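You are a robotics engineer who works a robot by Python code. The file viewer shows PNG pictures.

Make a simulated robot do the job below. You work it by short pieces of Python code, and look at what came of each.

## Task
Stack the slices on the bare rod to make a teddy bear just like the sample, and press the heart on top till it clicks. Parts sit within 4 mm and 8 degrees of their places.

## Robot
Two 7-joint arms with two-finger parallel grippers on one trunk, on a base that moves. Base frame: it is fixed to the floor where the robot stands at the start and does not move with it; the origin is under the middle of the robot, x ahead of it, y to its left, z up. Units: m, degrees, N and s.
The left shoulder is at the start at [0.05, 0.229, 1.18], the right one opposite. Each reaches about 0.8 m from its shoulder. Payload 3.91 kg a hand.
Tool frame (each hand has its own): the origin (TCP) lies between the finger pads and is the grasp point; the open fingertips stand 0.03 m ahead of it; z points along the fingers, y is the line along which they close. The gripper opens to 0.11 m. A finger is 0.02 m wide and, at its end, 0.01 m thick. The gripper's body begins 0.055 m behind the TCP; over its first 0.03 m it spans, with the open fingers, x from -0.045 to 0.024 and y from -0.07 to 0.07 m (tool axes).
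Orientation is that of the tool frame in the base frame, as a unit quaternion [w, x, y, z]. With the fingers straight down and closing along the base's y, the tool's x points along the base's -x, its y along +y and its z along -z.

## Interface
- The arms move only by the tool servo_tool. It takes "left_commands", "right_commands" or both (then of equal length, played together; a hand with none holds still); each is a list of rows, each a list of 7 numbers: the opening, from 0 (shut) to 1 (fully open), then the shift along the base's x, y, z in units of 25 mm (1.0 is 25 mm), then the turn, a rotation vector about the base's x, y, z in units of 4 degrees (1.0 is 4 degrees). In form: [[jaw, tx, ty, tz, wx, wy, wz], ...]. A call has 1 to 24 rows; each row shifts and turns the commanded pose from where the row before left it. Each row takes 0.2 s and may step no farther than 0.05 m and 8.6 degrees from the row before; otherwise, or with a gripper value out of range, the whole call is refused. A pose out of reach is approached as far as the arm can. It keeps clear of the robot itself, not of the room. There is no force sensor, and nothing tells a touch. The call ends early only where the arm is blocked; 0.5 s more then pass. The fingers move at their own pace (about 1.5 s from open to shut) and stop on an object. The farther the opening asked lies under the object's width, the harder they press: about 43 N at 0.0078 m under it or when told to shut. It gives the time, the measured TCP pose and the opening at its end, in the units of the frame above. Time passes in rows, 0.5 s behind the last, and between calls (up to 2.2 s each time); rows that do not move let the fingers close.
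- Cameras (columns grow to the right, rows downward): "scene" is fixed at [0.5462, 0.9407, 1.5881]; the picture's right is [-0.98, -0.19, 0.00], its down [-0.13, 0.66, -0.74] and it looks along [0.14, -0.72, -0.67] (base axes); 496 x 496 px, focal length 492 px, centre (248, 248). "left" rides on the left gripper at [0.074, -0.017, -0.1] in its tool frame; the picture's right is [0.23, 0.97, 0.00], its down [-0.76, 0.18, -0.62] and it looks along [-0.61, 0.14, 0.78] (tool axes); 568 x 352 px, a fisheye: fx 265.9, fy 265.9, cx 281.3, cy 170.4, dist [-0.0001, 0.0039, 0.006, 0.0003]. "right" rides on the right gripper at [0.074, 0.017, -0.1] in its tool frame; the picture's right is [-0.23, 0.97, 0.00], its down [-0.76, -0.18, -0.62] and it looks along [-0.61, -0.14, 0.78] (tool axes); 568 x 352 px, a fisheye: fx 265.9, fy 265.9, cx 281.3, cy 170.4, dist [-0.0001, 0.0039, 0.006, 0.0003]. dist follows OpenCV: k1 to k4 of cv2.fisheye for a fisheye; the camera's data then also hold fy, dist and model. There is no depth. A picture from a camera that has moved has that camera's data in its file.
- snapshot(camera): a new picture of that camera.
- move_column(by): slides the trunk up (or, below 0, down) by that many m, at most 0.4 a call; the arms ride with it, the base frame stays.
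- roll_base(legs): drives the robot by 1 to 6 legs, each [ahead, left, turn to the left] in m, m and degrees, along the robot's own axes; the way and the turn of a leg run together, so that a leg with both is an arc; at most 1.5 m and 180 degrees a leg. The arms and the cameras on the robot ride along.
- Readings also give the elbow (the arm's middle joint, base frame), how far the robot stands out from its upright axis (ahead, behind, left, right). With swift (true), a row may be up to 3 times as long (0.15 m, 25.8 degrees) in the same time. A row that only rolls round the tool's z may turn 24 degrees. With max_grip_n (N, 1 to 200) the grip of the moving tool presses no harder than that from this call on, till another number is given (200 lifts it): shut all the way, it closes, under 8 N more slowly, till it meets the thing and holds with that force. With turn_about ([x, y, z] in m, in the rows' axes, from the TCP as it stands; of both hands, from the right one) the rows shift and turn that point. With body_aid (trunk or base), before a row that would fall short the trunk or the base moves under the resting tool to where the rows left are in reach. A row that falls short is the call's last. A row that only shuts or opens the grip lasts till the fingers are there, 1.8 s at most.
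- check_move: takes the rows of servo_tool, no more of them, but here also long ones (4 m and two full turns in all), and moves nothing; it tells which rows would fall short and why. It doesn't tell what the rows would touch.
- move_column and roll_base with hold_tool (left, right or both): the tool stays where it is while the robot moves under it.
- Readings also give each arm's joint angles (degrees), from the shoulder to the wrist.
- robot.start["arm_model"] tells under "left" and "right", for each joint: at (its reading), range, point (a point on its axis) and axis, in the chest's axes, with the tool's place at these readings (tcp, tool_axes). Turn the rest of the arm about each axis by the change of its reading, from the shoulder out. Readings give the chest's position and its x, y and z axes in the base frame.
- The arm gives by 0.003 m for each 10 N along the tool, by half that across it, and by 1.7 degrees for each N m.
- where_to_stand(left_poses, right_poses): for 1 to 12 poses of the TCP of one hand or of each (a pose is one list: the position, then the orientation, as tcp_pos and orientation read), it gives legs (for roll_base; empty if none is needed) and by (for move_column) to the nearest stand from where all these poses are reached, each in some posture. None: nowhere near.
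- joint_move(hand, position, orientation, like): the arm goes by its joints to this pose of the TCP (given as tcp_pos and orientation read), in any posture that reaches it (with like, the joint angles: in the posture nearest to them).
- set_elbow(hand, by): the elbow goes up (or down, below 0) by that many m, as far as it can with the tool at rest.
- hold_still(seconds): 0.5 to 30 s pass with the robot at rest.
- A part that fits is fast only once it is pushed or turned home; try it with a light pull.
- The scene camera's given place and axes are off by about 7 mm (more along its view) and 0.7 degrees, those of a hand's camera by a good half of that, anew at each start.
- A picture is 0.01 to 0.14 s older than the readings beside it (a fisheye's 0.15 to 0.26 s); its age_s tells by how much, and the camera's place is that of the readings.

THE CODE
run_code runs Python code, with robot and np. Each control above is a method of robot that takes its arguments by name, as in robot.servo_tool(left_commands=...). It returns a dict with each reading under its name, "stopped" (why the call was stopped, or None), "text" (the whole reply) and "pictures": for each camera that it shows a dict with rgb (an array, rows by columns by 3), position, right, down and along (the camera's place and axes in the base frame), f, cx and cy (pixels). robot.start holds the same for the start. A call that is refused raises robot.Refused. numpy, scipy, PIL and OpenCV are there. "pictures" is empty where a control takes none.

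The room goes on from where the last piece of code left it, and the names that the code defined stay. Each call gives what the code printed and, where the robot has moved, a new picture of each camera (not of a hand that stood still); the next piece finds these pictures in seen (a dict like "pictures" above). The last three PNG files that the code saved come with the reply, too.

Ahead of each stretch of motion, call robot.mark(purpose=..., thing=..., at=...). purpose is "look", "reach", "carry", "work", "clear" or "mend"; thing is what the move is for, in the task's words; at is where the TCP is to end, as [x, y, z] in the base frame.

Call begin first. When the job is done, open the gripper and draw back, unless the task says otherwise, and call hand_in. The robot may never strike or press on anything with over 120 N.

Request:
begin()

```text
The code runs in /workdir/runs/start0.
clock: 0.0
left_tcp_pos: [0.4347, 0.3875, 1.0938]
left_orientation: [0.0, -0.001, 1.0, 0.0]
left_gripper_width: 0.1101
left_joint angles: [-33.1, 119.8, 34.3, 98.5, 114.0, -84.0, 24.1]
left_elbow: [0.1574, 0.4896, 1.3092]
right_tcp_pos: [0.4156, 0.0314, 1.1648]
right_orientation: [0.001, 0.0, 1.0, 0.0]
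right_gripper_width: 0.11
right_joint angles: [105.5, 7.2, -77.0, 83.6, -75.8, 106.0, -99.8]
right_elbow: [0.3455, -0.2473, 1.2664]
trunk travel left (down, up): [-0.4, 0.103]
robot x, y, heading: [-0.0005, -0.0025, -0.0]
stands out: [0.479, 0.295, 0.563, 0.31]
chest position: [0.0001, -0.0006, 1.1799]
chest axes: [[1.0, 0.0, 0.0], [0.0, 1.0, 0.0], [0.0, 0.0, 1.0]]
at 0 s; pictures: scene, right, left
```

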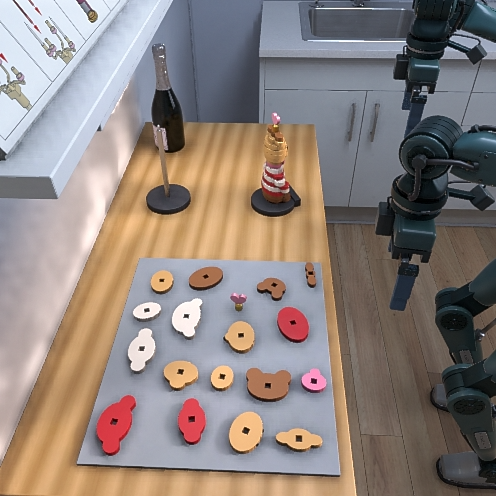

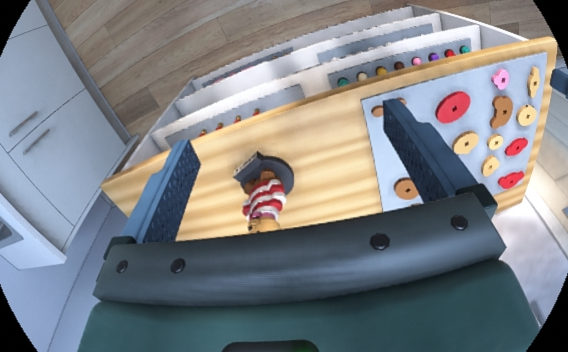

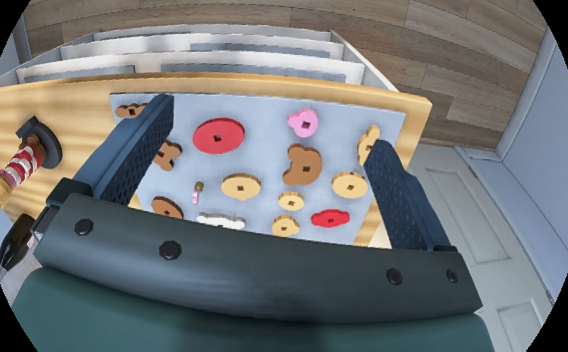

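```python
from PIL import Image
import cv2, json
print(robot.start.keys())
P=robot.start['pictures']
for k,v in P.items():
    print(k,{a:(b if a!='rgb' else b.shape) for a,b in v.items()})
print(robot.start['arm_model'])
def crop(rgb,x0,y0,x1,y1,s,name):
    im=Image.fromarray(rgb[y0:y1,x0:x1]).resize(((x1-x0)*s,(y1-y0)*s),Image.BICUBIC); im.save(name)
crop(P['scene']['rgb'],130,90,330,230,6,'a.png')
crop(P['scene']['rgb'],70,245,350,485,5,'b.png')
crop(P['right']['rgb'],200,120,330,250,8,'c.png')
```

```text
dict_keys(['stopped', 'text', 'clock', 'left_tcp_pos', 'left_orientation', 'left_gripper_width', 'left_joint angles', 'left_elbow', 'right_tcp_pos', 'right_orientation', 'right_gripper_width', 'right_joint angles', 'right_elbow', 'trunk travel left (down, up)', 'robot x, y, heading', 'stands out', 'chest position', 'chest axes', 'pictures', 'arm_model'])
scene {'position': array([0.5462, 0.9407, 1.5881]), 'right': array([-0.9816, -0.1909,  0.    ]), 'down': array([-0.1288,  0.6621, -0.7383]), 'along': array([ 0.1409, -0.7247, -0.6745]), 'f': 492.5, 'cx': 248.0, 'cy': 248.0, 'age_s': 0.121, 'rgb': (496, 496, 3)}
right {'position': array([0.3412, 0.0477, 1.2659]), 'right': array([ 0.2271,  0.9739, -0.0019]), 'down': array([ 0.7604, -0.1761,  0.6252]), 'along': array([ 0.6085, -0.1434, -0.7806]), 'f': 265.9, 'cx': 281.3, 'cy': 170.4, 'fy': 265.9, 'dist': array([-0.0001,  0.0039,  0.006 ,  0.0003]), 'model': 'fisheye', 'age_s': 0.187, 'rgb': (352, 568, 3)}
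left {'position': array([0.3611, 0.3705, 1.1956]), 'right': array([-0.2279,  0.9737,  0.0012]), 'down': array([0.7611, 0.1774, 0.6238]), 'along': array([ 0.6072,  0.1432, -0.7816]), 'f': 265.9, 'cx': 281.3, 'cy': 170.4, 'fy': 265.9, 'dist': array([-0.0001,  0.0039,  0.006 ,  0.0003]), 'model': 'fisheye', 'age_s': 0.154, 'rgb': (352, 568, 3)}
{'left': {'at': [-33.15, 119.82, 34.27, 98.53, 114.02, -84.0, 24.14], 'range': [[-66.0, 170.0], [-23.0, 147.0], [-147.0, 147.0], [2.0, 144.0], [-164.0, 164.0], [-115.0, 115.0], [-172.0, 172.0]], 'point': [[0.05, 0.1646, 0.0], [0.05, 0.229, 0.0], [0.0753, 0.3097, 0.0387], [0.1535, 0.4924, 0.1282], [0.2489, 0.4698, 0.1263], [0.4341, 0.387, 0.1051], [0.4342, 0.3871, 0.0501]], 'axis': [[0.0, -1.0, 0.0], [0.8373, 0.0, -0.5468], [-0.2719, -0.8676, -0.4163], [0.0794, 0.4109, -0.9082], [-0.9081, 0.4055, 0.1041], [-0.4078, -0.9131, -0.0005], [-0.0005, -0.0003, 1.0]], 'slides': [False, False, False, False, False, False, False], 'tcp': [0.4342, 0.3871, -0.0849], 'tool_axes': [[-1.0, -0.0013, -0.0005], [-0.0013, 1.0, 0.0003], [0.0005, 0.0003, -1.0]]}, 'right': {'at': [105.5, 7.19, -77.03, 83.64, -75.81, 106.05, -99.75], 'range': [[-66.0, 170.0], [-23.0, 147.0], [-147.0, 147.0], [2.0, 144.0], [-164.0, 164.0], [-115.0, 115.0], [-172.0, 172.0]], 'point': [[0.05, -0.1646, 0.0], [0.05, -0.229, 0.0], [0.1389, -0.2406, 0.0247], [0.3475, -0.2484, 0.0872], [0.382, -0.1622, 0.1185], [0.4153, 0.031, 0.1749], [0.4153, 0.031, 0.1199]], 'axis': [[0.0, -1.0, 0.0], [0.2673, 0.0, -0.9636], [0.9561, -0.1251, 0.2652], [-0.2875, -0.2228, 0.9315], [0.163, 0.947, 0.2768], [-0.9855, 0.1697, -0.0003], [0.0004, 0.0003, -1.0]], 'slides': [False, False, False, False, False, False, False], 'tcp': [0.4154, 0.0311, -0.0151], 'tool_axes': [[-1.0, 0.0003, -0.0004], [0.0003, 1.0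, 0.0003], [0.0004, 0.0003, -1.0]]}}
at 0 s; pictures: a.png, b.png, c.png
```

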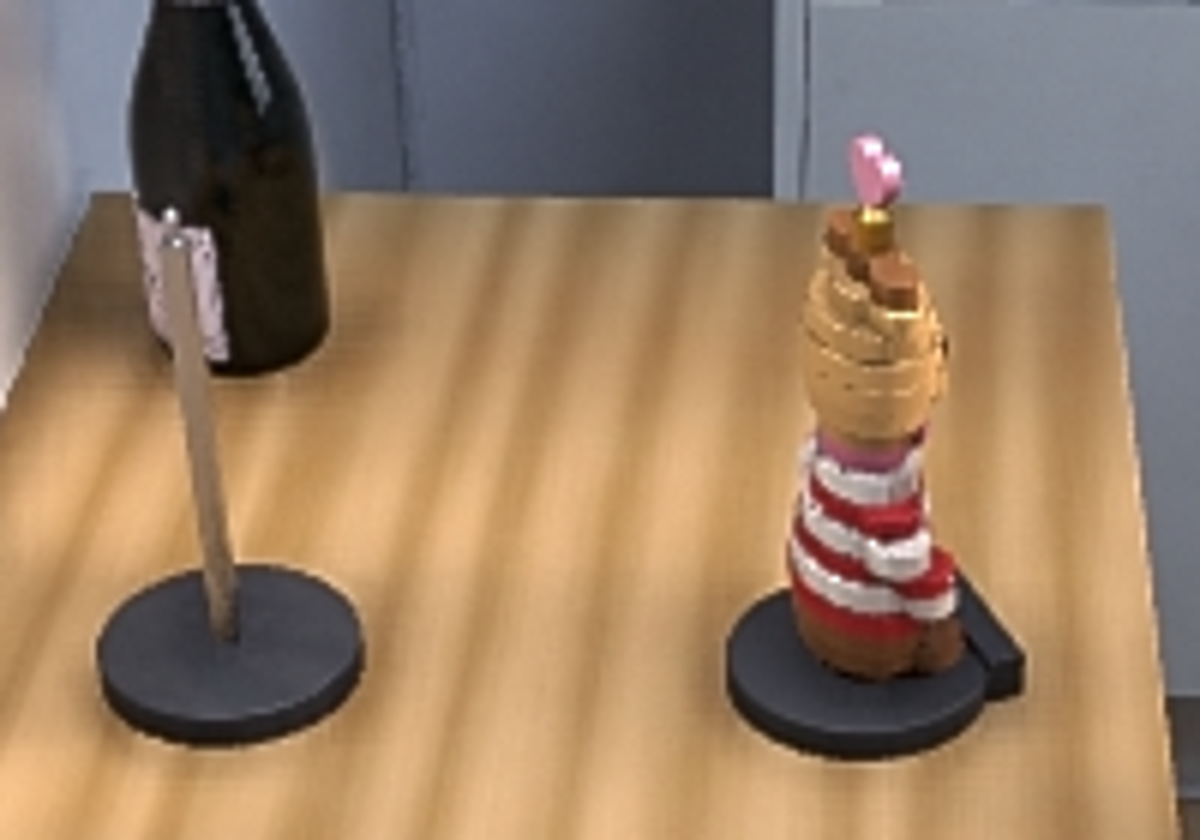

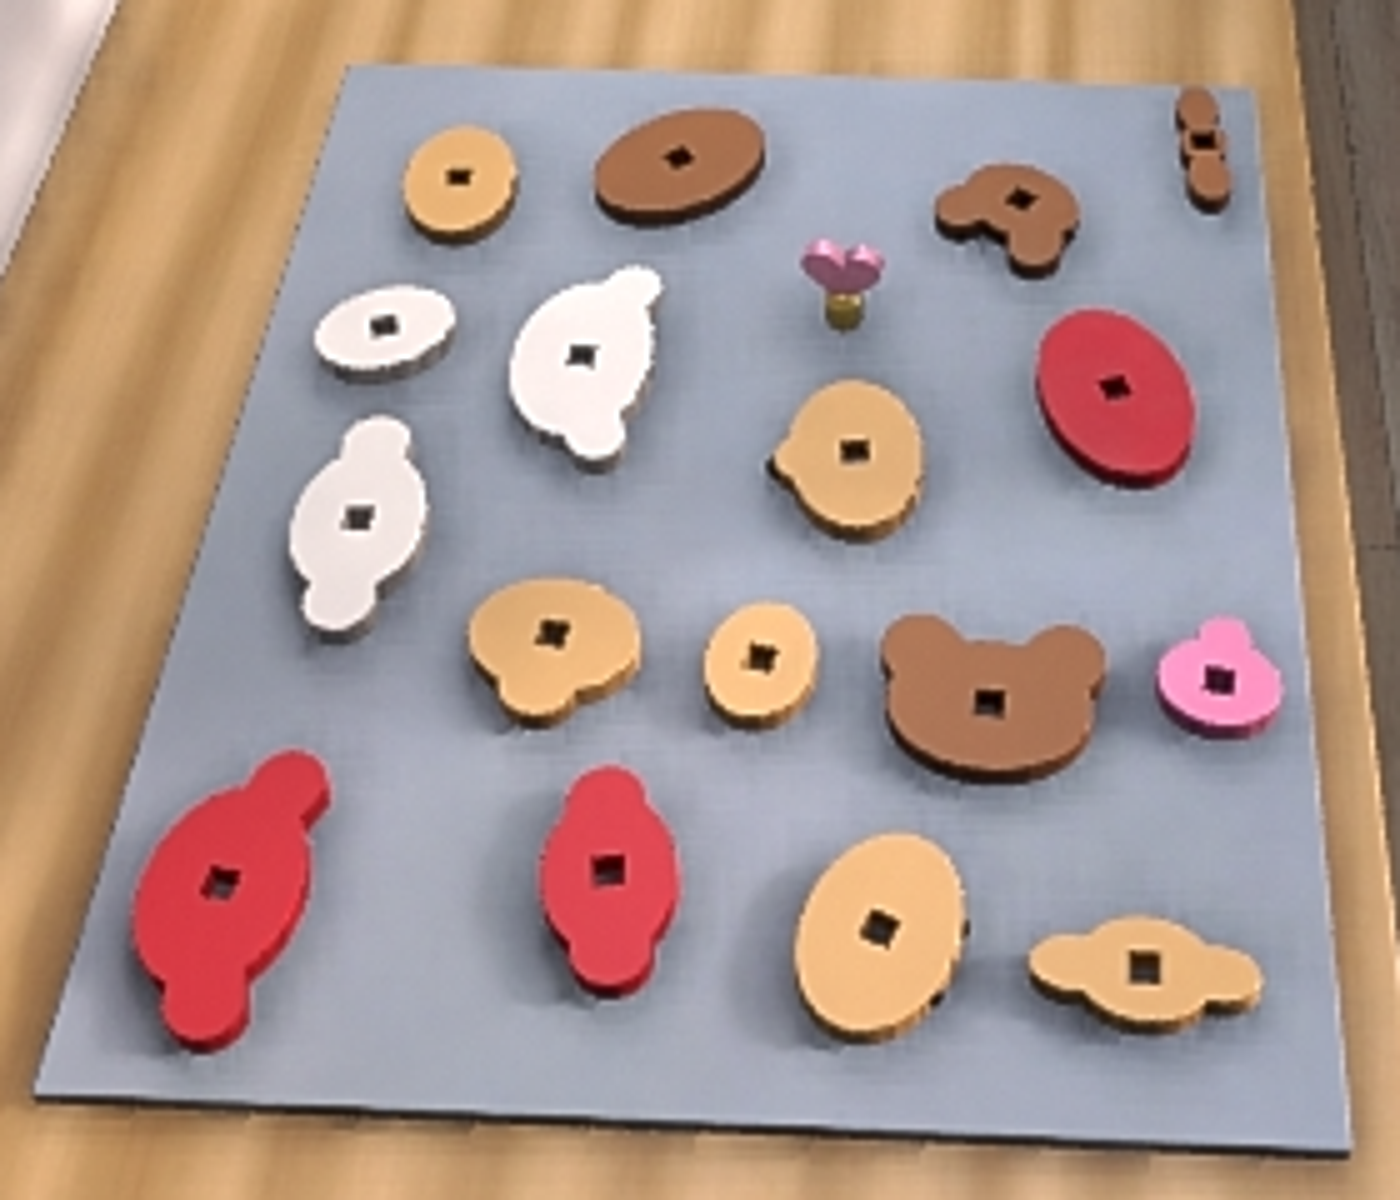

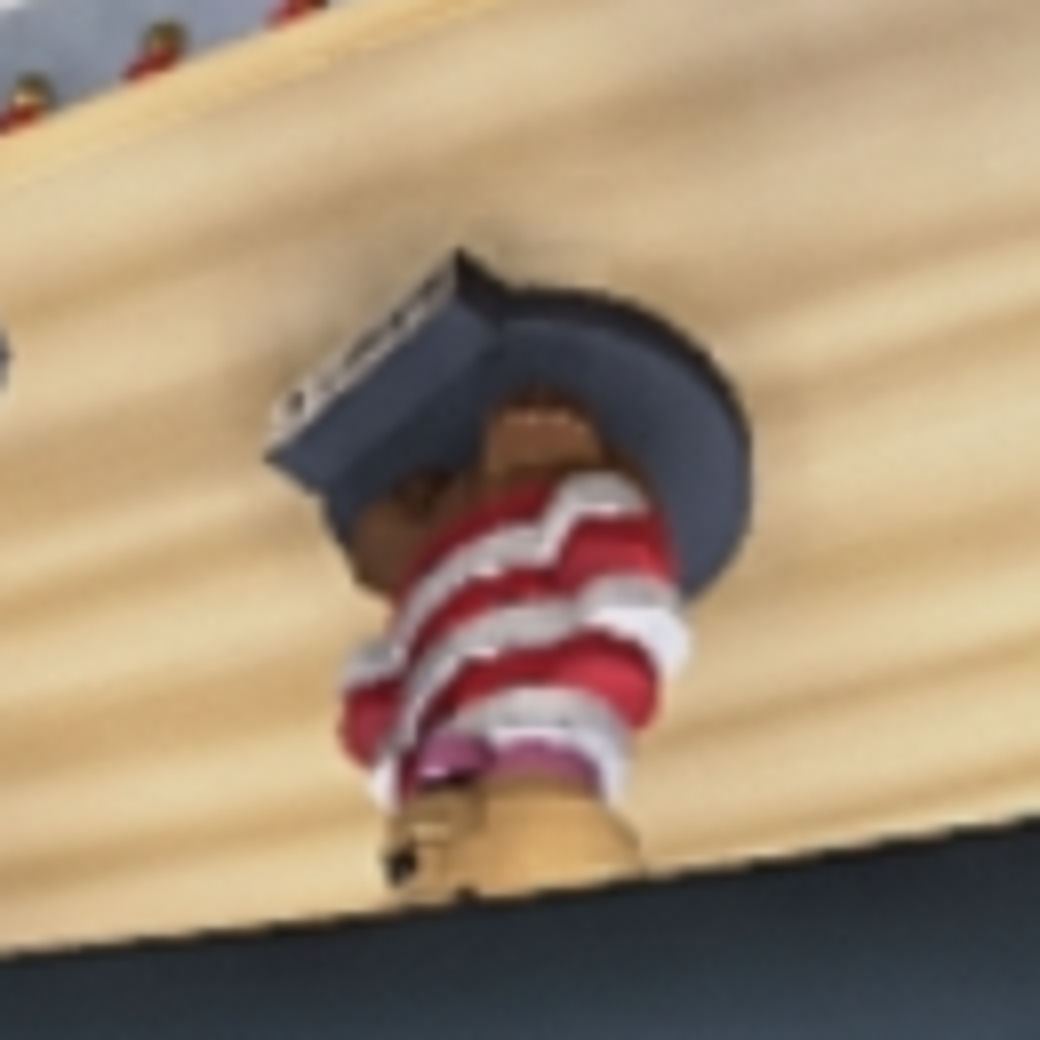

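```python
from scipy.spatial.transform import Rotation as Rot
from scipy.optimize import least_squares
np.set_printoptions(precision=4,suppress=True,linewidth=160)
def camR(c):
    R=np.array([c['right'],c['down'],c['along']],float).T
    u,_,vt=np.linalg.svd(R); return u@vt
def proj(c,X):
    X=np.asarray(X,float); sh=X.shape[:-1]
    p=(X.reshape(-1,3)-c['position'])@camR(c)
    if c.get('model')=='fisheye':
        r=np.hypot(p[:,0],p[:,1])+1e-12; th=np.arctan2(r,p[:,2]); k=c['dist']
        td=th*(1+k[0]*th**2+k[1]*th**4+k[2]*th**6+k[3]*th**8)
        uv=np.c_[c['cx']+c['f']*td*p[:,0]/r,c['cy']+c['fy']*td*p[:,1]/r]
    else:
        uv=np.c_[c['cx']+c['f']*p[:,0]/p[:,2],c['cy']+c['f']*p[:,1]/p[:,2]]
    return uv.reshape(sh+(2,))
def ray(c,uv):
    uv=np.asarray(uv,float); sh=uv.shape[:-1]; uv=uv.reshape(-1,2)
    x=(uv[:,0]-c['cx'])/c['f']; y=(uv[:,1]-c['cy'])/c.get('fy',c['f'])
    if c.get('model')=='fisheye':
        td=np.hypot(x,y)+1e-12; th=td.copy(); k=c['dist']
        for _ in range(20):
            th=td/(1+k[0]*th**2+k[1]*th**4+k[2]*th**6+k[3]*th**8)
        d=np.c_[np.sin(th)*x/td,np.sin(th)*y/td,np.cos(th)]
    else:
        d=np.c_[x,y,np.ones_like(x)]; d/=np.linalg.norm(d,axis=1)[:,None]
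    return (d@camR(c).T).reshape(sh+(3,))
def onz(c,uv,z):
    d=ray(c,uv); t=(z-c['position'][2])/d[...,2]
    return c['position']+d*t[...,None]
def tri(obs):
    A=np.zeros((3,3));b=np.zeros(3)
    for c,uv in obs:
        d=ray(c,uv);M=np.eye(3)-np.outer(d,d);A+=M;b+=M@c['position']
    X=np.linalg.solve(A,b)
    return X,[np.round(proj(c,X)-uv,1) for c,uv in obs]
S0=P['scene'];L0=P['left'];R0=P['right']
crop(L0['rgb'],100,70,420,260,5,'a.png')
crop(R0['rgb'],350,40,568,230,6,'b.png')
```

```text
at 0 s; pictures: a.png, b.png
```

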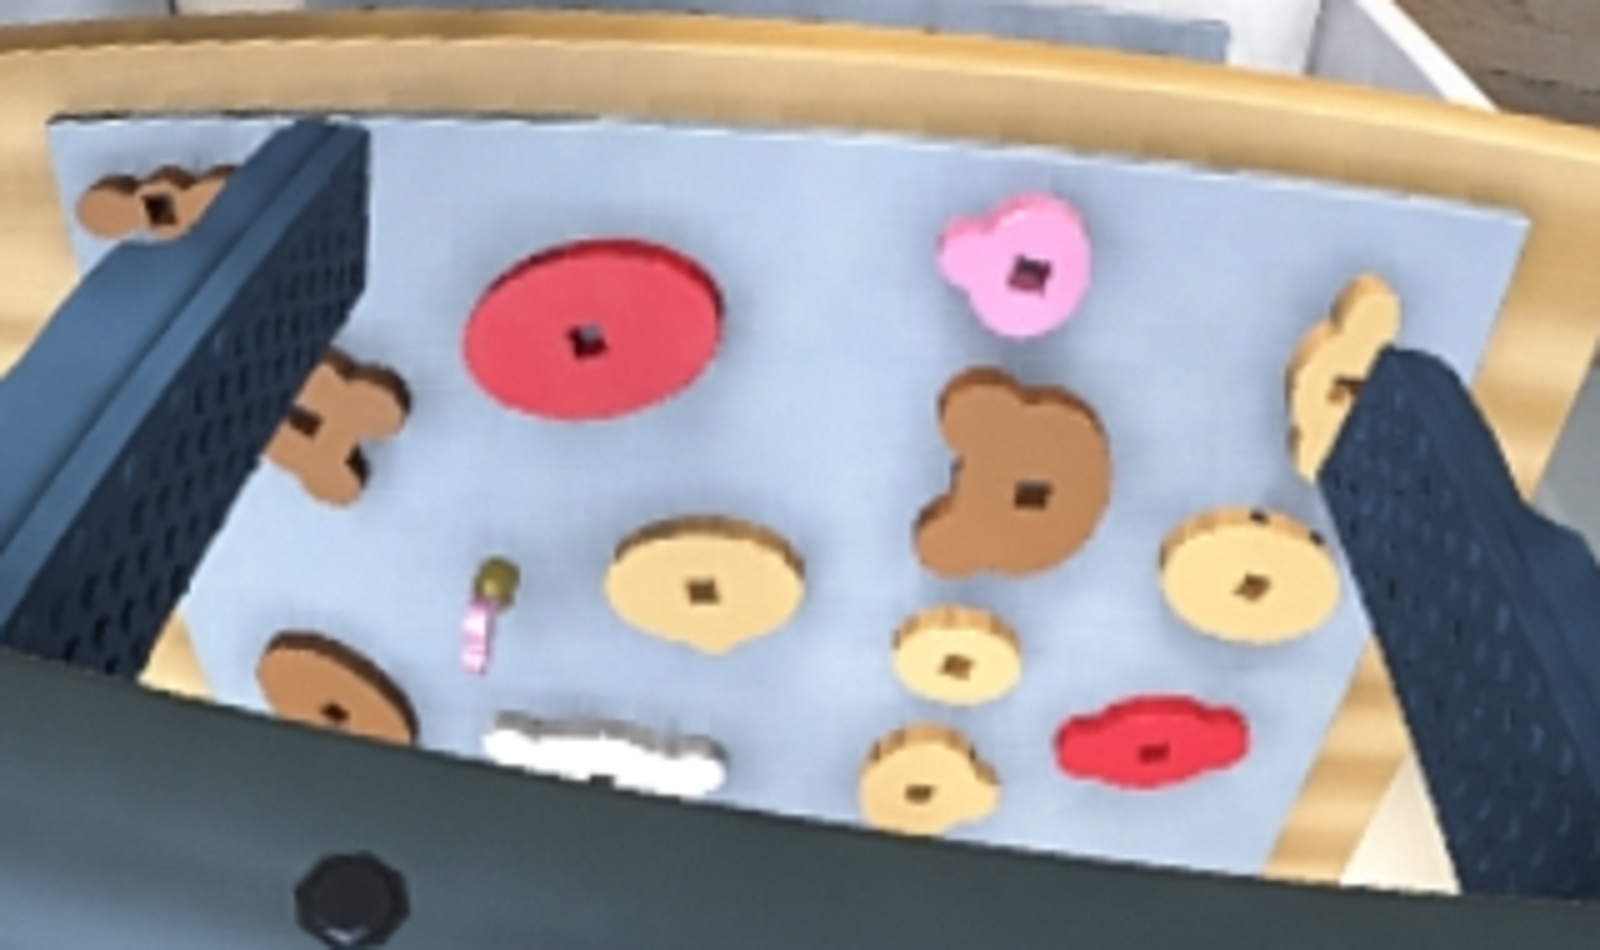

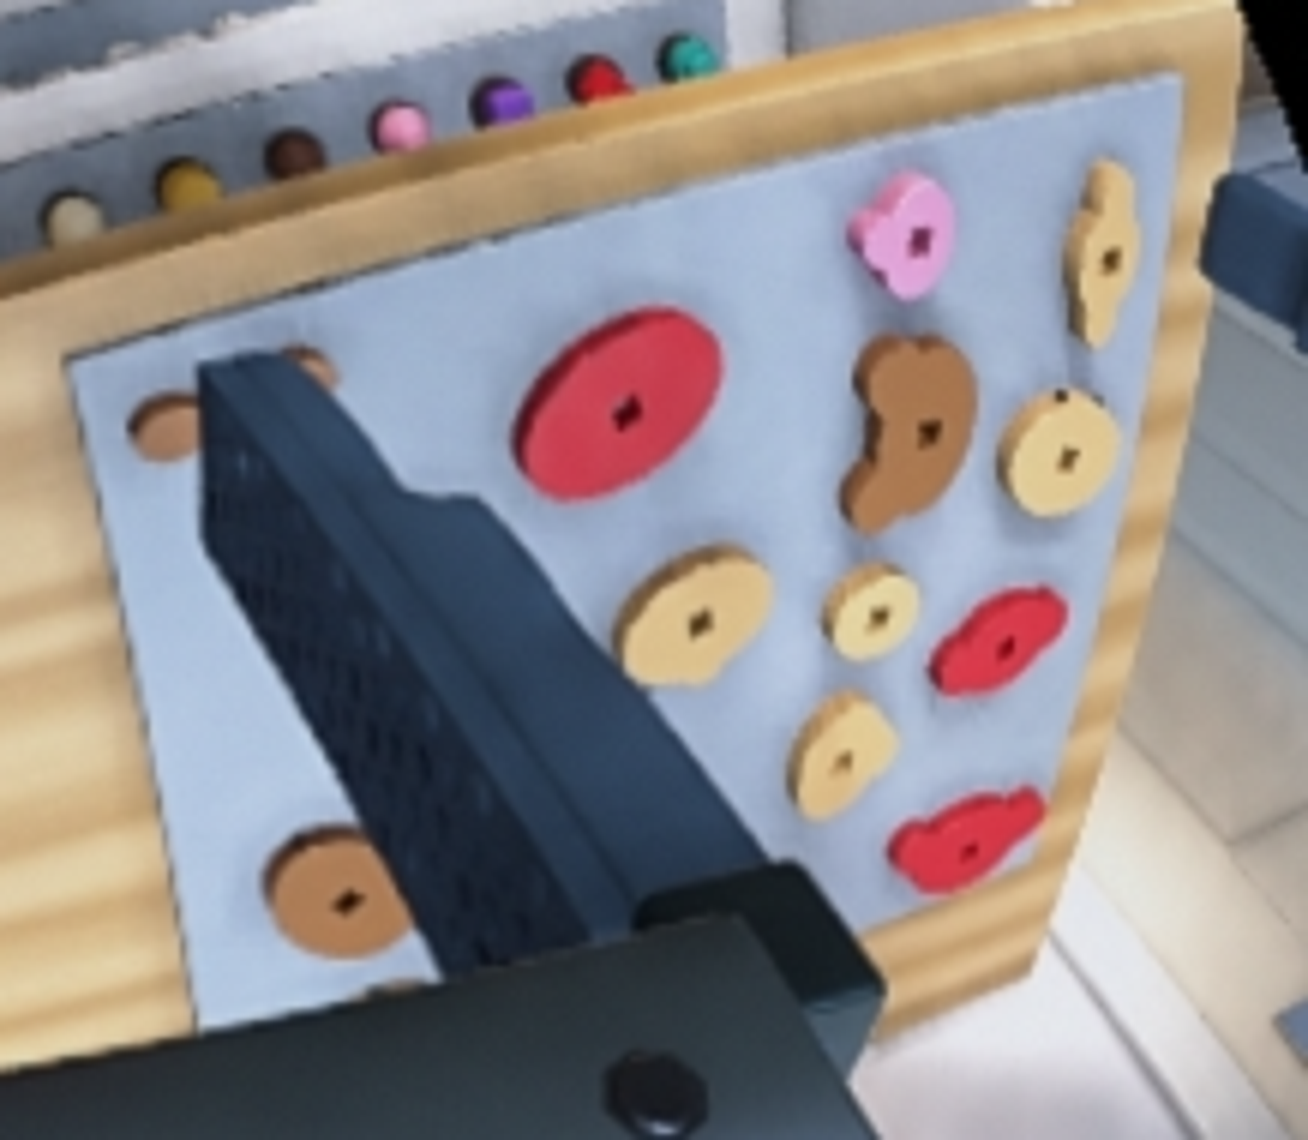

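```python
sc=lambda x,y:np.array([70+x/5,245+y/5])
lc=lambda x,y:np.array([100+x/5,70+y/5])
rc=lambda x,y:np.array([350+x/6,40+y/6])
H={
'tanA':dict(s=sc(459,177)),
'brEll':dict(s=sc(679,157),l=lc(335,712),r=rc(348,902)),
'brFeet':dict(s=sc(1021,199),l=lc(303,421)),
'brEars':dict(s=sc(1203,140),l=lc(159,209)),
'whOval':dict(s=sc(384,326)),
'whBig':dict(s=sc(582,355)),
'nose':dict(s=sc(855,450),l=lc(703,591),r=rc(700,623)),
'redEll':dict(s=sc(1114,387),l=lc(587,342),r=rc(627,412)),
'whSide':dict(s=sc(358,517)),
'muzzle':dict(s=sc(553,633),l=lc(919,793),r=rc(843,763)),
'tanB':dict(s=sc(762,657),l=lc(957,664),r=rc(879,616)),
'brLegs':dict(s=sc(989,703),l=lc(1032,494),r=rc(930,432)),
'pink':dict(s=sc(1219,681),l=lc(1030,274),r=rc(920,242)),
'redBig':dict(s=sc(221,883),r=rc(969,851)),
'redSide':dict(s=sc(608,870),l=lc(1153,751),r=rc(1006,647)),
'eyes':dict(s=sc(879,929),l=lc(1253,586),r=rc(1068,458)),
'tanEars':dict(s=sc(1144,967),r=rc(1110,260)),
}
C0=dict(s=S0,l=L0,r=R0)
for n,o in H.items():
    if len(o)>1:
        print(n,*tri([(C0[k],v) for k,v in o.items()]))
```

```text
brEll [0.7762 0.2405 0.8557] [array([-1.7, -5.8]), array([ 4. , -1.7]), array([-0.2, -2.1])]
brFeet [0.6316 0.2352 0.8504] [array([-1.7, -4.7]), array([ 4.7, -3.9])]
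brEars [0.5608 0.1852 0.8482] [array([-1.6, -4.3]), array([ 4.8, -3.8])]
nose [0.6745 0.3788 0.8549] [array([-3. , -5.2]), array([ 3.9, -2. ]), array([-0.3, -2.1])]
redEll [0.5829 0.3307 0.8545] [array([-2.8, -4.9]), array([ 4.9, -1.5]), array([-0.8, -2.4])]
muzzle [0.7624 0.4768 0.8553] [array([-3.4, -5.8]), array([ 3.3, -2.3]), array([-0. , -1.6])]
tanB [0.6886 0.473  0.8548] [array([-3.6, -5.3]), array([ 3.5, -2.2]), array([-0.2, -1.8])]
brLegs [0.6086 0.4771 0.8542] [array([-3.8, -4.6]), array([ 3.6, -1.9]), array([-0.3, -2. ])]
pink [0.5325 0.454  0.8532] [array([-3.9, -4. ]), array([ 3.9, -1.1]), array([-0.6, -2.6])]
redBig [0.8389 0.5901 0.8523] [array([-3.3, -3.5]), array([ 0.7, -2.7])]
redSide [0.7196 0.5603 0.8545] [array([-4.1, -5.3]), array([ 2.8, -2.2]), array([ 0.1, -1.5])]
eyes [0.6299 0.5647 0.8543] [array([-4.4, -4.6]), array([ 2.8, -2. ]), array([ 0. , -1.7])]
tanEars [0.5445 0.5648 0.8537] [array([-3.7, -2. ]), array([ 0.7, -2.7])]
at 0 s; pictures: none, as the robot has not moved
```

```python
def adj(c,d):
    # d: 3 rot (camera axes, rad), 3 trans (camera axes)
    R=camR(c); c2=dict(c); R2=R@Rot.from_rotvec(d[:3]).as_matrix()
    c2['right'],c2['down'],c2['along']=R2.T; c2['position']=np.array(c['position'])+R@d[3:6]
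    return c2
names=list(H)
def res(x):
    cs={k:adj(C0[k],x[6*i:6*i+6]) for i,k in enumerate('slr')}
    z=x[18]; r=[]
    for j,n in enumerate(names):
        X=np.r_[x[19+2*j:21+2*j],z]
        for k,uv in H[n].items(): r+=list((proj(cs[k],X)-uv)/0.4)
    r+=list(x[0:3]/np.radians(.5))+list(x[3:6]/np.array([.005,.005,.008]))
    for i in (1,2): r+=list(x[6*i:6*i+3]/np.radians(.3))+list(x[6*i+3:6*i+6]/.003)
    return np.array(r)
x0=np.r_[np.zeros(18),.853,np.concatenate([onz(S0,H[n]['s'],.853)[:2] for n in names])]
s=least_squares(res,x0); x=s.x
print(s.cost,x[18]); 
for i in range(3): print(np.degrees(x[6*i:6*i+3]),x[6*i+3:6*i+6]*1000)
CAL=dict(scene=x[0:6],left=x[6:12],right=x[12:18])
POS={n:x[19+2*j:21+2*j] for j,n in enumerate(names)}
print(POS)
Sa=adj(S0,CAL['scene'])
def ortho(c,z,x0,x1,y0,y1,ppm=3000):
    # up = +x, left = +y
    xs=np.arange(x1,x0,-1/ppm); ys=np.arange(y1,y0,-1/ppm)
    X=np.stack(np.broadcast_arrays(xs[:,None],ys[None,:],z),-1)
    uv=proj(c,X).astype(np.float32)-0.5
    return cv2.remap(c['rgb'],uv[...,0],uv[...,1],cv2.INTER_CUBIC)
Image.fromarray(ortho(Sa,x[18],.47,.92,.13,.66,2600)).save('a.png')
s2=lambda x,y:np.array([130+x/6,90+y/6])
for nm,p in dict(rodbase=s2(228,640),samplebase=s2(857,660)).items(): print(nm,onz(Sa,p,.852))
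for p in [(140,258),(320,263),(340,475),(77,463),(316,124),(145,122),(357,496)]: print(p,onz(Sa,np.array(p,float),.84))
```

```text
5.015284211267362 0.8642226099046618
[ 0.706  -0.011   0.2754] [-0.9557 -5.0313  4.1611]
[ 0.0444  0.181  -0.1368] [1.8779 0.4806 2.8875]
[0.0653 0.1989 0.0455] [-1.2836 -1.0146 -2.1061]
{'tanA': array([0.8596, 0.2676]), 'brEll': array([0.7731, 0.2397]), 'brFeet': array([0.6302, 0.2368]), 'brEars': array([0.5602, 0.1894]), 'whOval': array([0.8626, 0.3504]), 'whBig': array([0.783 , 0.3504]), 'nose': array([0.6712, 0.3761]), 'redEll': array([0.5808, 0.3285]), 'whSide': array([0.8411, 0.4386]), 'muzzle': array([0.758 , 0.4728]), 'tanB': array([0.6848, 0.4687]), 'brLegs': array([0.6056, 0.4722]), 'pink': array([0.5304, 0.4492]), 'redBig': array([0.8348, 0.5818]), 'redSide': array([0.7151, 0.5547]), 'eyes': array([0.6265, 0.5584]), 'tanEars': array([0.5438, 0.5553])}
rodbase [ 0.9438 -0.0329  0.852 ]
samplebase [ 0.679  -0.0676  0.852 ]
(140, 258) [0.9402 0.1871 0.84  ]
(320, 263) [0.5433 0.1293 0.84  ]
(340, 475) [0.4763 0.5887 0.84  ]
(77, 463) [0.8739 0.6455 0.84  ]
(316, 124) [ 0.6077 -0.5127  0.84  ]
(145, 122) [ 1.1483 -0.4269  0.84  ]
(357, 496) [0.4504 0.6147 0.84  ]
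at 0 s; pictures: a.png
```

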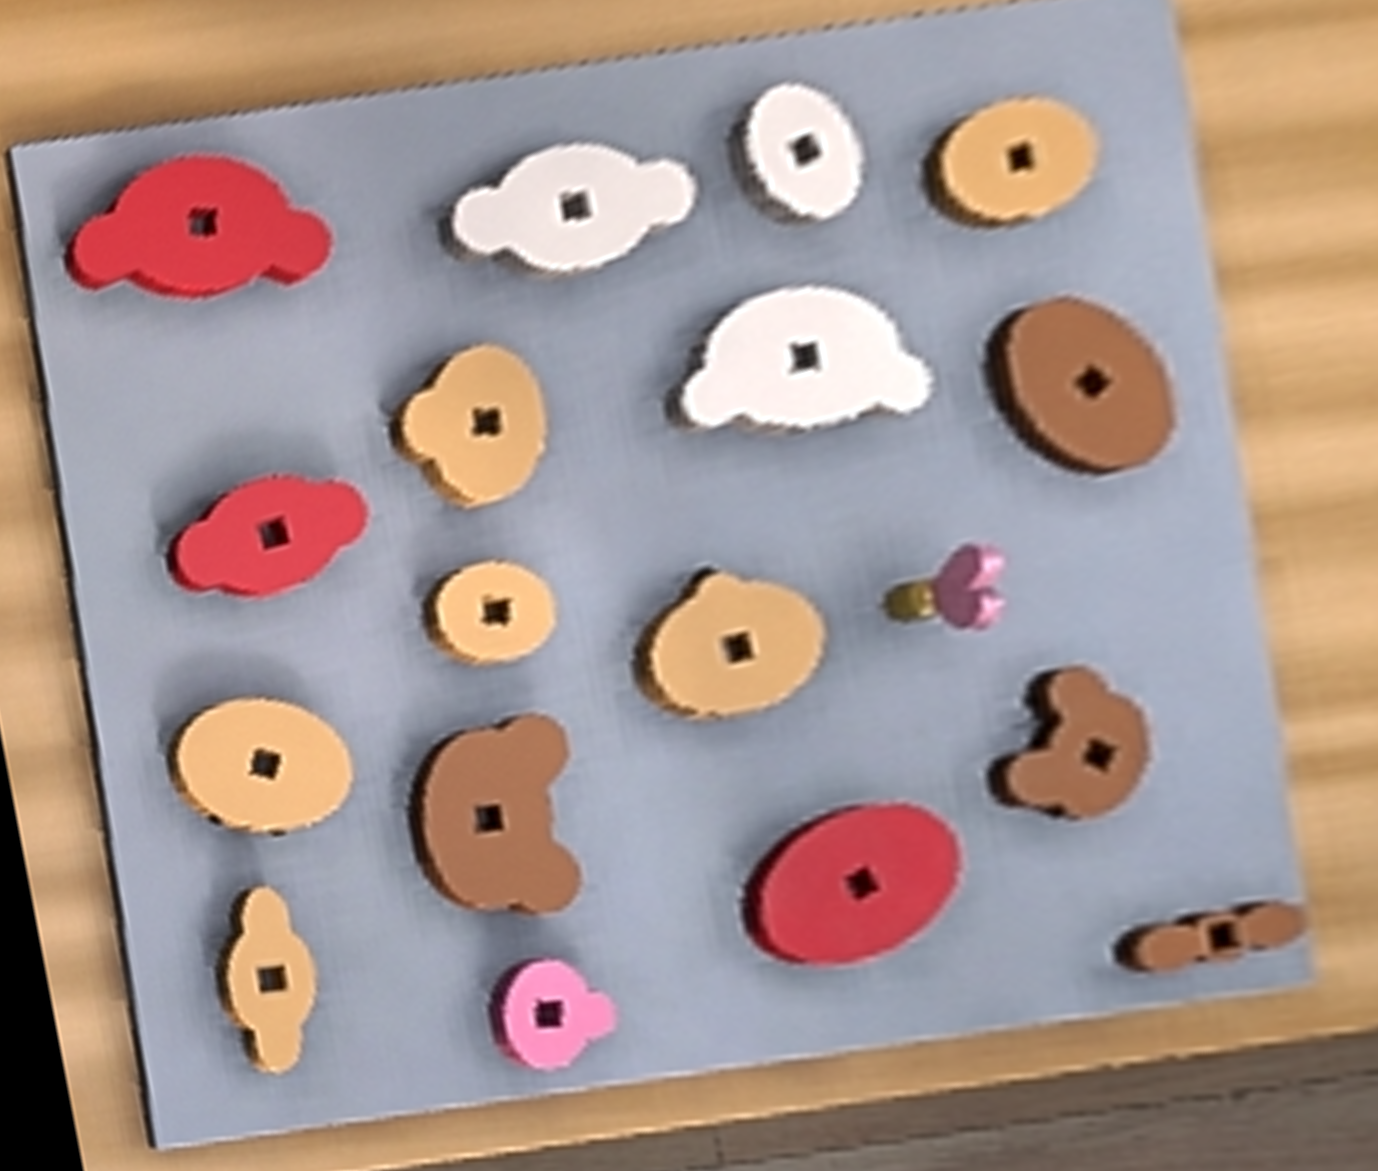

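```python
crop(S0['rgb'],0,0,496,496,3,'a.png')
crop(R0['rgb'],0,0,568,352,3,'b.png')
crop(L0['rgb'],0,0,568,352,3,'c.png')
for p in [(432,395),(437,468),(445,405),(450,485)]: print(p,onz(Sa,np.array(p,float),.02))
for z in (1.1,1.2,1.25,1.3,1.35,1.4):
    print(z,[onz(Sa,np.array(p,float),z) for p in [(53,177),(0,176),(160,0)]])
```

```text
(432, 395) [ 0.0884 -0.1374  0.02  ]
(437, 468) [0.0952 0.1303 0.02  ]
(445, 405) [ 0.0469 -0.1049  0.02  ]
(450, 485) [0.0605 0.1775 0.02  ]
1.1 [array([1.0311, 0.2729, 1.1   ]), array([1.1263, 0.2873, 1.1   ]), array([ 1.1914, -0.8071,  1.1   ])]
1.2 [array([0.9324, 0.4082, 1.2   ]), array([1.0081, 0.4196, 1.2   ]), array([ 1.0599, -0.451 ,  1.2   ])]
1.25 [array([0.8831, 0.4758, 1.25  ]), array([0.949 , 0.4858, 1.25  ]), array([ 0.9942, -0.2729,  1.25  ])]
1.3 [array([0.8337, 0.5435, 1.3   ]), array([0.8899, 0.552 , 1.3   ]), array([ 0.9284, -0.0948,  1.3   ])]
1.35 [array([0.7843, 0.6111, 1.35  ]), array([0.8308, 0.6182, 1.35  ]), array([0.8627, 0.0833, 1.35  ])]
1.4 [array([0.735 , 0.6788, 1.4   ]), array([0.7717, 0.6844, 1.4   ]), array([0.7969, 0.2614, 1.4   ])]
at 0 s; pictures: a.png, b.png, c.png
```

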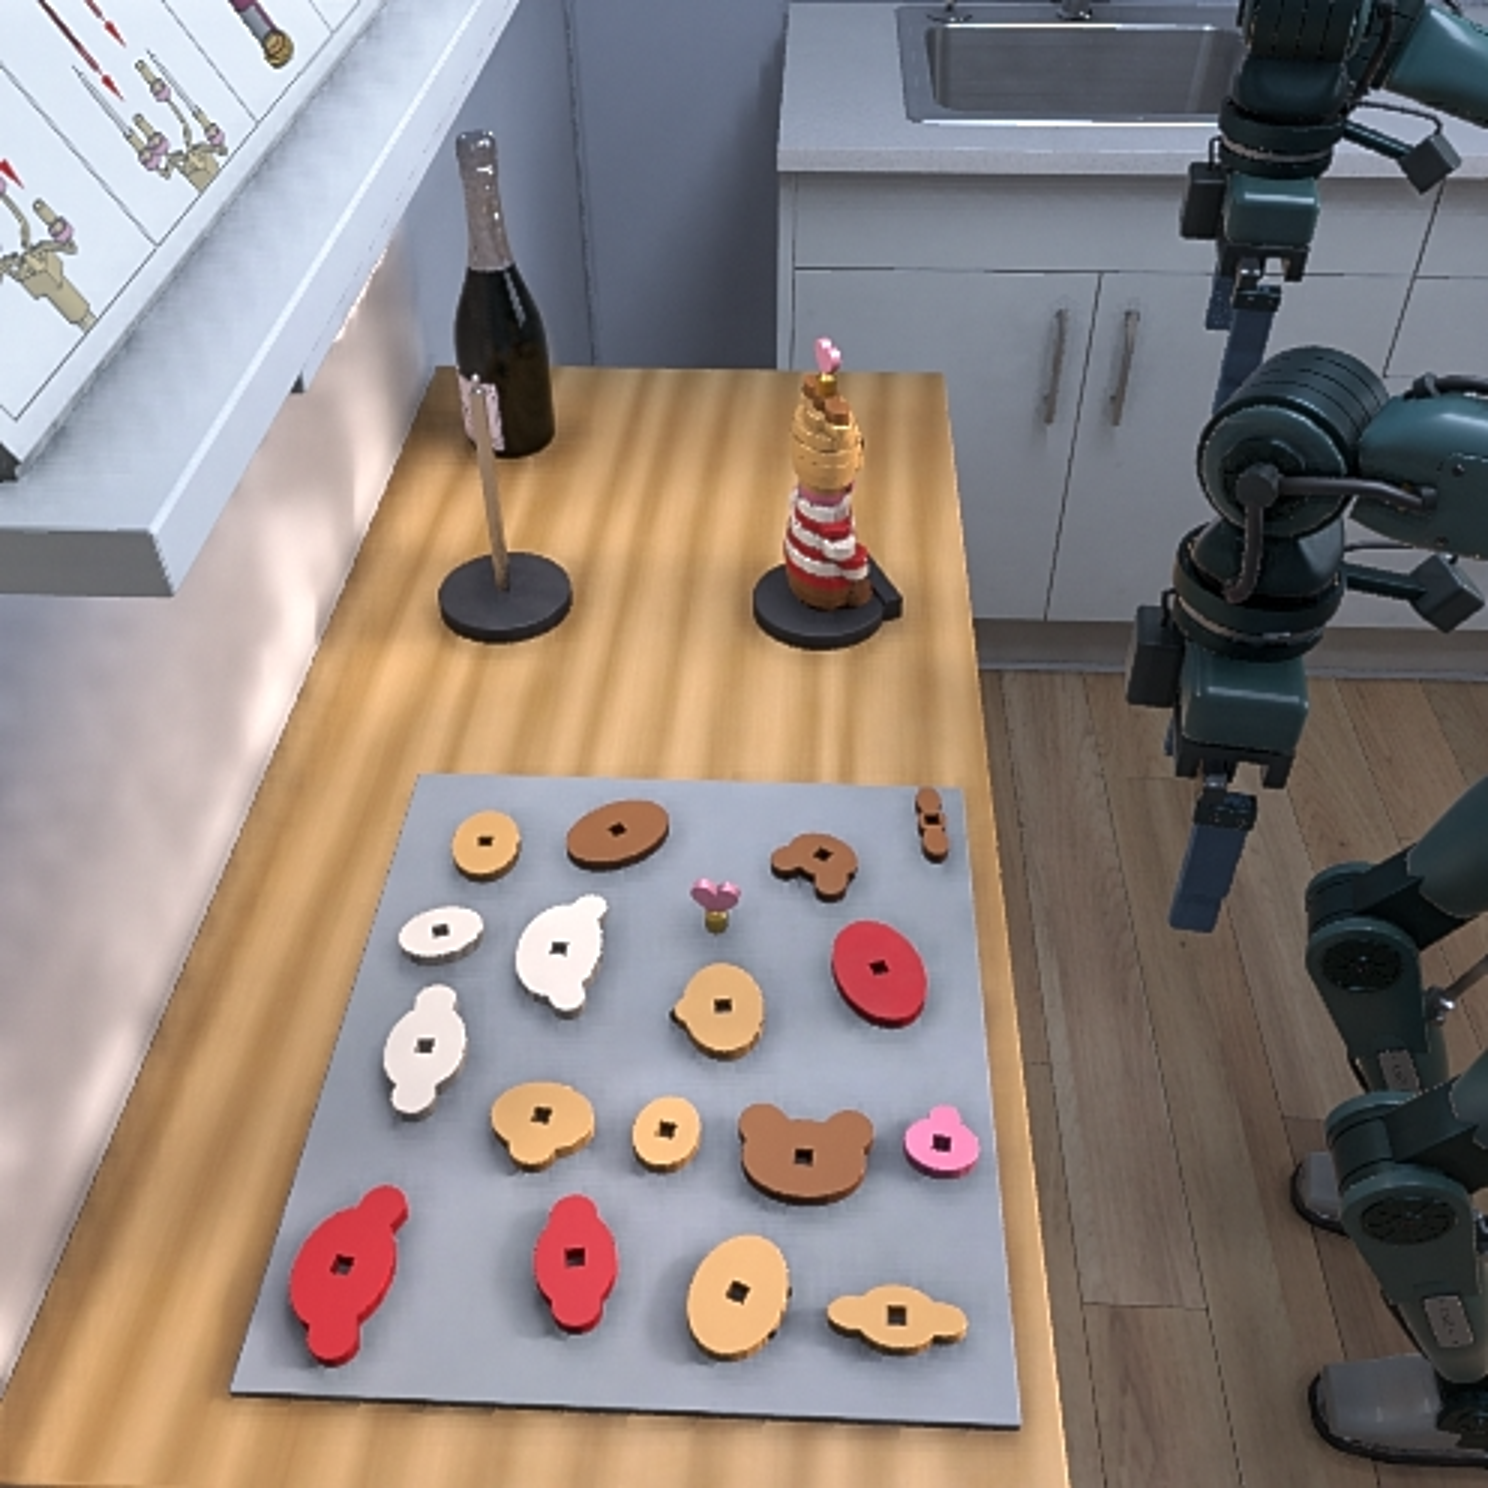

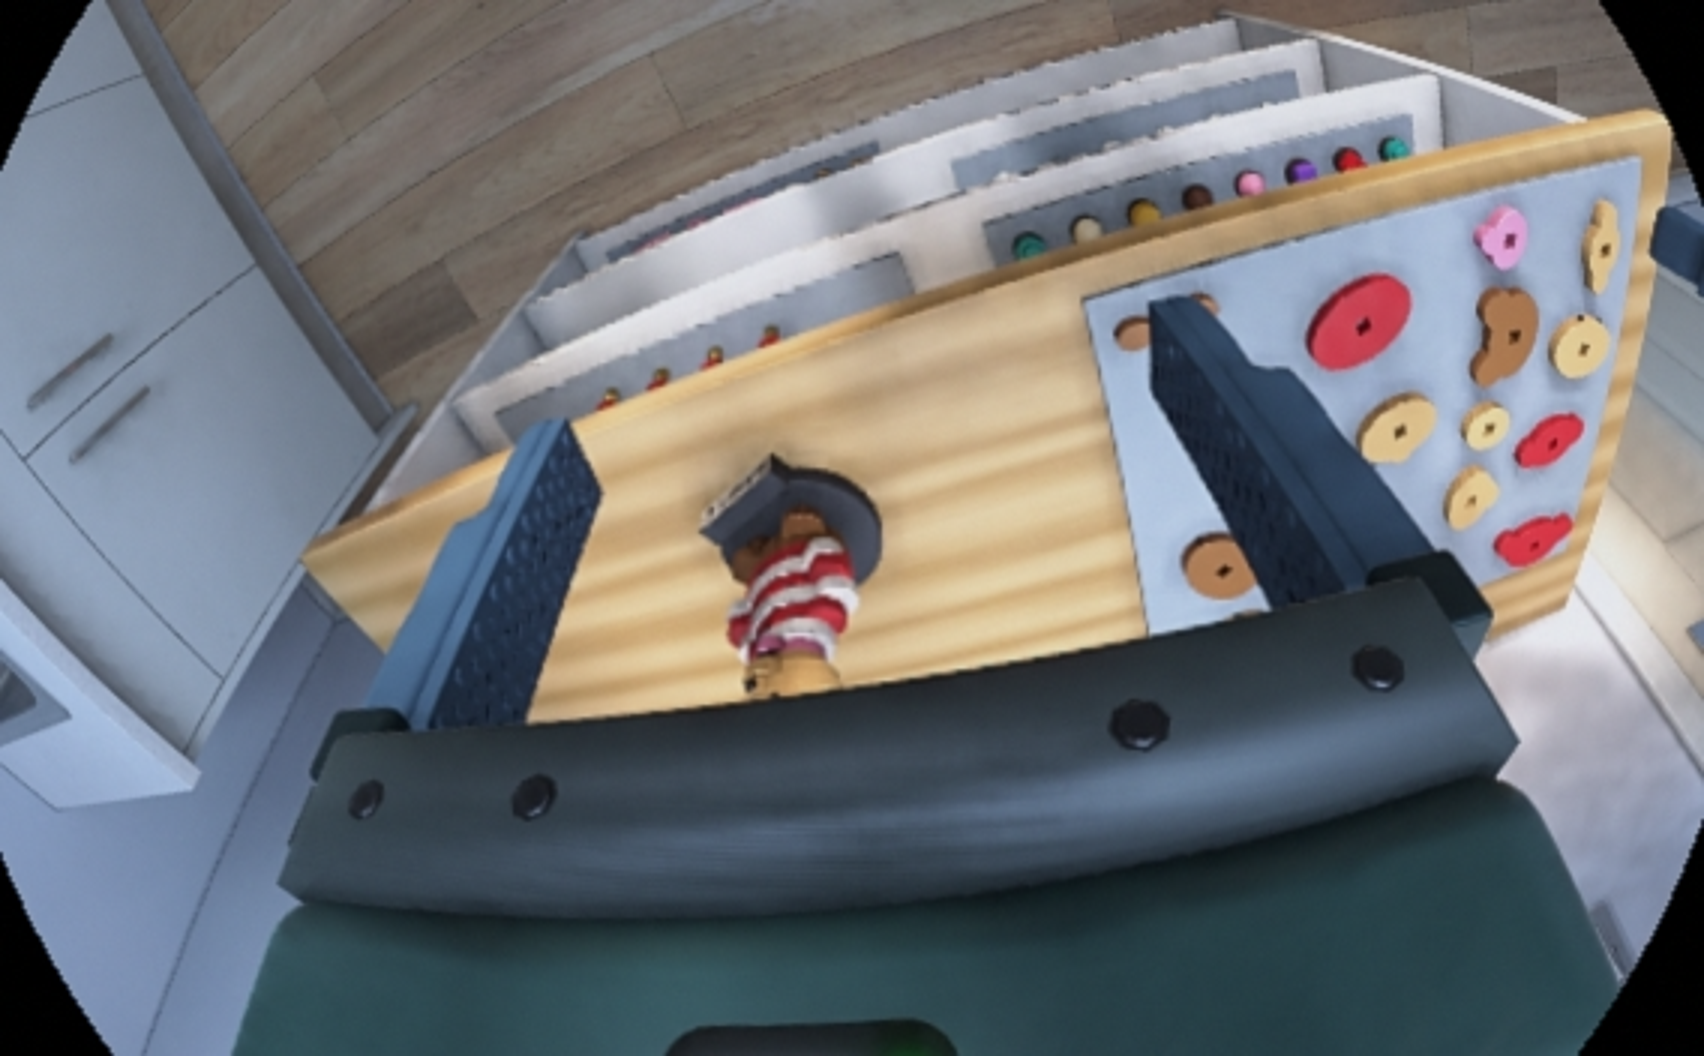

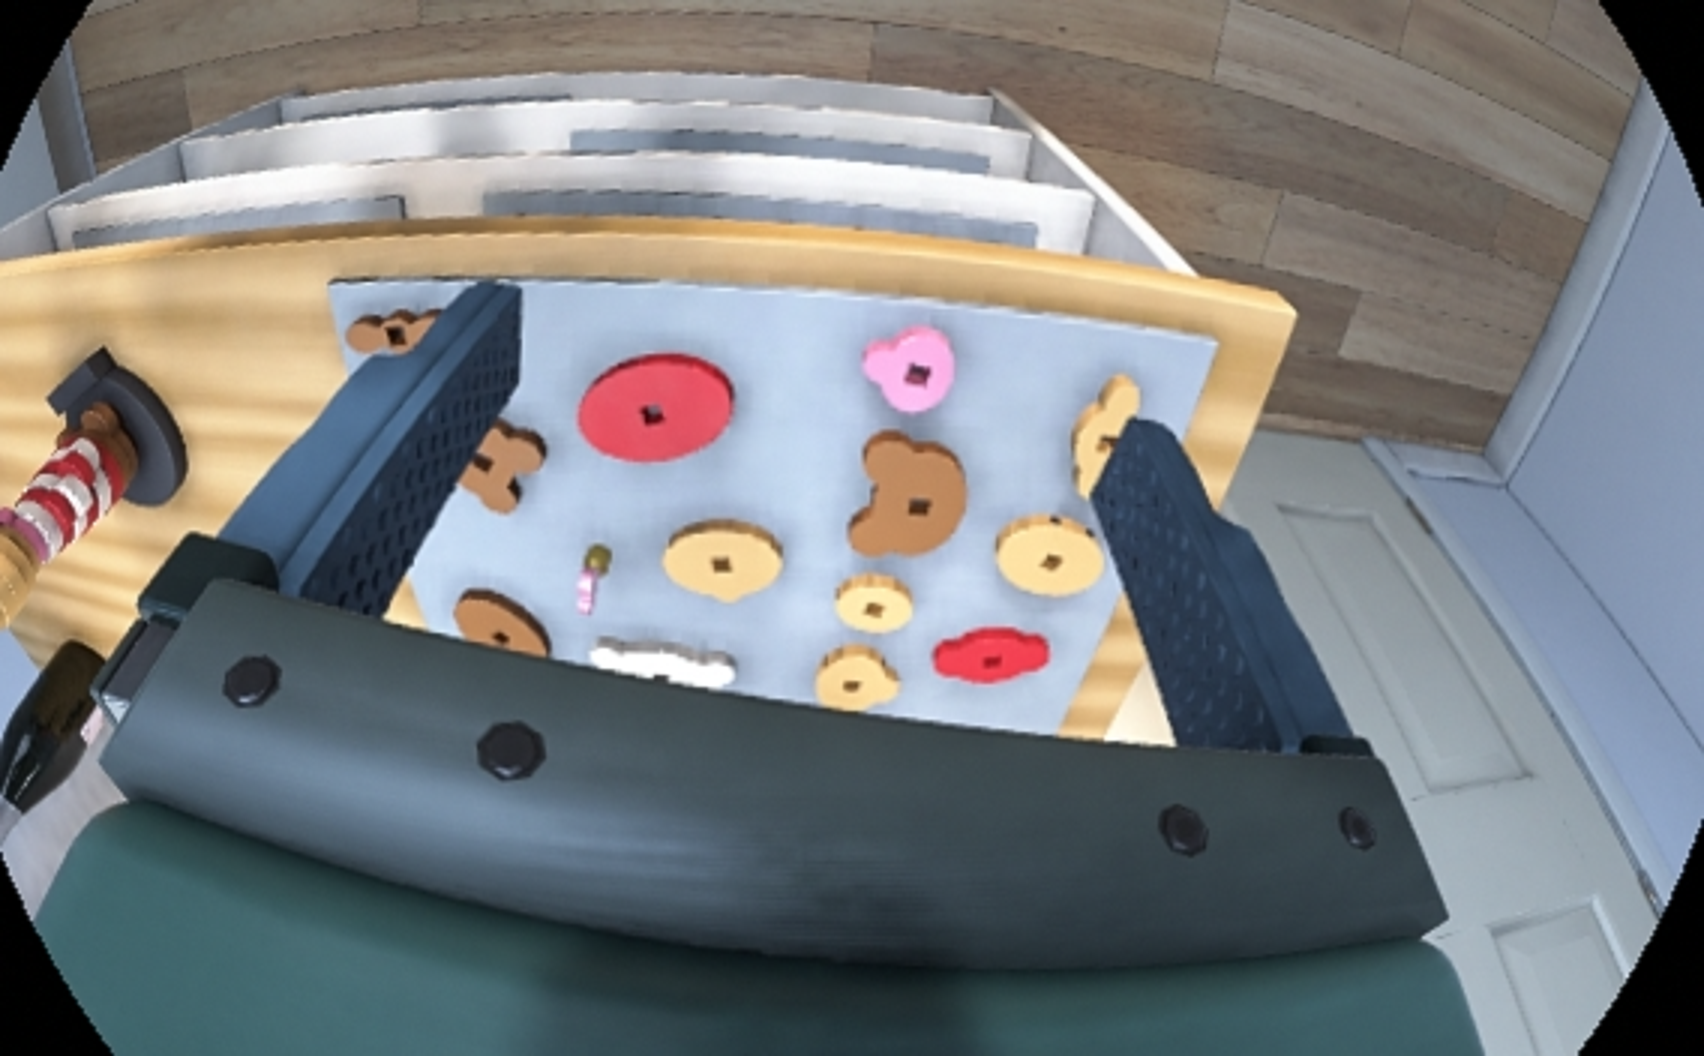

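```python
La=adj(L0,CAL['left']);Ra=adj(R0,CAL['right'])
A=np.radians(7.9); eu=np.array([np.cos(A),np.sin(A),0]); ev=np.array([-np.sin(A),np.cos(A),0])
uvz=lambda X:np.array([X@eu,X@ev,X[2]])
for nm,l,r in [('shelf1 L',(1093,192),(1440,76)),('shelf2 L',(1031,131),(1318,41)),('shelf3 L',(993,97),(1236,20)),('shelf1 R',(50,208),(453,403)),('shelf2 R',(181,143),(524,306)),('table corner',(1296,315),(1668,122)),('tray c',(1216,342),(1641,157)),('tray c2',(329,283),(1082,299)),('label c',(105,349),(773,456))]:
    X,e=tri([(La,np.array(l)/3),(Ra,np.array(r)/3)]); print(nm,X,uvz(X),e)
def ony(c,uv,y):
    d=ray(c,uv); return c['position']+d*(y-c['position'][1])/d[1]
for y in (.10,.14,.18): print('knee L',ony(Sa,np.array([1326,1150])/3,y),'knee R',ony(Sa,np.array([1305,920])/3,-y))
print('label',onz(Ra,np.array([200+265/8,120+457/8]),.875),onz(Ra,np.array([200+458/8,120+250/8]),.85),onz(Ra,np.array([200+325/8,120+495/8]),.87),onz(Ra,np.array([200+500/8,120+325/8]),.87))
rb=onz(Sa,s2(228,640),.861); print('rod',rb,uvz(rb))
for z in (1.05,1.06,1.07,1.08,1.09): print(z,proj(Sa,[rb[0],rb[1],z]),s2(171,210))
sb=onz(Sa,s2(857,660),.861); print('sample',sb,uvz(sb))
for z in (1.08,1.1,1.11,1.12): print(z,proj(Sa,[sb[0],sb[1],z]),s2(873,135))
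```

```text
shelf1 L [0.477  0.6048 0.5821] [0.5556 0.5335 0.5821] [array([-0.3,  0.8]), array([-0. , -0.7])]
shelf2 L [0.4788 0.6081 0.3328] [0.5578 0.5365 0.3328] [array([-0.4,  1. ]), array([-0., -1.])]
shelf3 L [0.4785 0.6084 0.0931] [0.5576 0.5368 0.0931] [array([-0.3,  0.7]), array([-0. , -0.6])]
shelf1 R [ 0.6393 -0.4668  0.5603] [ 0.5691 -0.5503  0.5603] [array([-0. ,  0.5]), array([-0.1, -0.5])]
shelf2 R [ 0.6359 -0.4633  0.3176] [ 0.5661 -0.5463  0.3176] [array([ 0. , -0.1]), array([0. , 0.1])]
table corner [0.4544 0.6479 0.8327] [0.5391 0.5793 0.8327] [array([-0.2,  0.6]), array([-0. , -0.5])]
tray c [0.4777 0.5959 0.8506] [0.5551 0.5246 0.8506] [array([-0.,  0.]), array([-0., -0.])]
tray c2 [0.5423 0.1417 0.8502] [0.5567 0.0658 0.8502] [array([ 0. , -0.3]), array([0.1, 0.3])]
label c [ 0.6119 -0.0626  0.8458] [ 0.5975 -0.1461  0.8458] [array([-0. ,  0.1]), array([-0. , -0.1])]
knee L [0.1786 0.1    0.4286] knee R [ 0.1996 -0.1     0.5125]
knee L [0.1963 0.14   0.4842] knee R [ 0.1861 -0.14    0.4709]
knee L [0.214  0.18   0.5398] knee R [ 0.1726 -0.18    0.4292]
label [ 0.6391 -0.1184  0.875 ] [ 0.6076 -0.0618  0.85  ] [ 0.6581 -0.1098  0.87  ] [ 0.6174 -0.0529  0.87  ]
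rod [ 0.939  -0.0211  0.861 ] [ 0.9272 -0.1499  0.861 ]
1.05 [158.6676 128.5307] [158.5 125. ]
1.06 [158.1148 124.4948] [158.5 125. ]
1.07 [157.5553 120.4101] [158.5 125. ]
1.08 [156.9891 116.2757] [158.5 125. ]
1.09 [156.4159 112.0909] [158.5 125. ]
sample [ 0.6774 -0.0553  0.861 ] [ 0.6634 -0.1479  0.861 ]
1.08 [275.8105 119.1512] [275.5 112.5]
1.1 [276.1229 110.6695] [275.5 112.5]
1.11 [276.282 106.349] [275.5 112.5]
1.12 [276.4431 101.9741] [275.5 112.5]
at 0 s; pictures: none, as the robot has not moved
```

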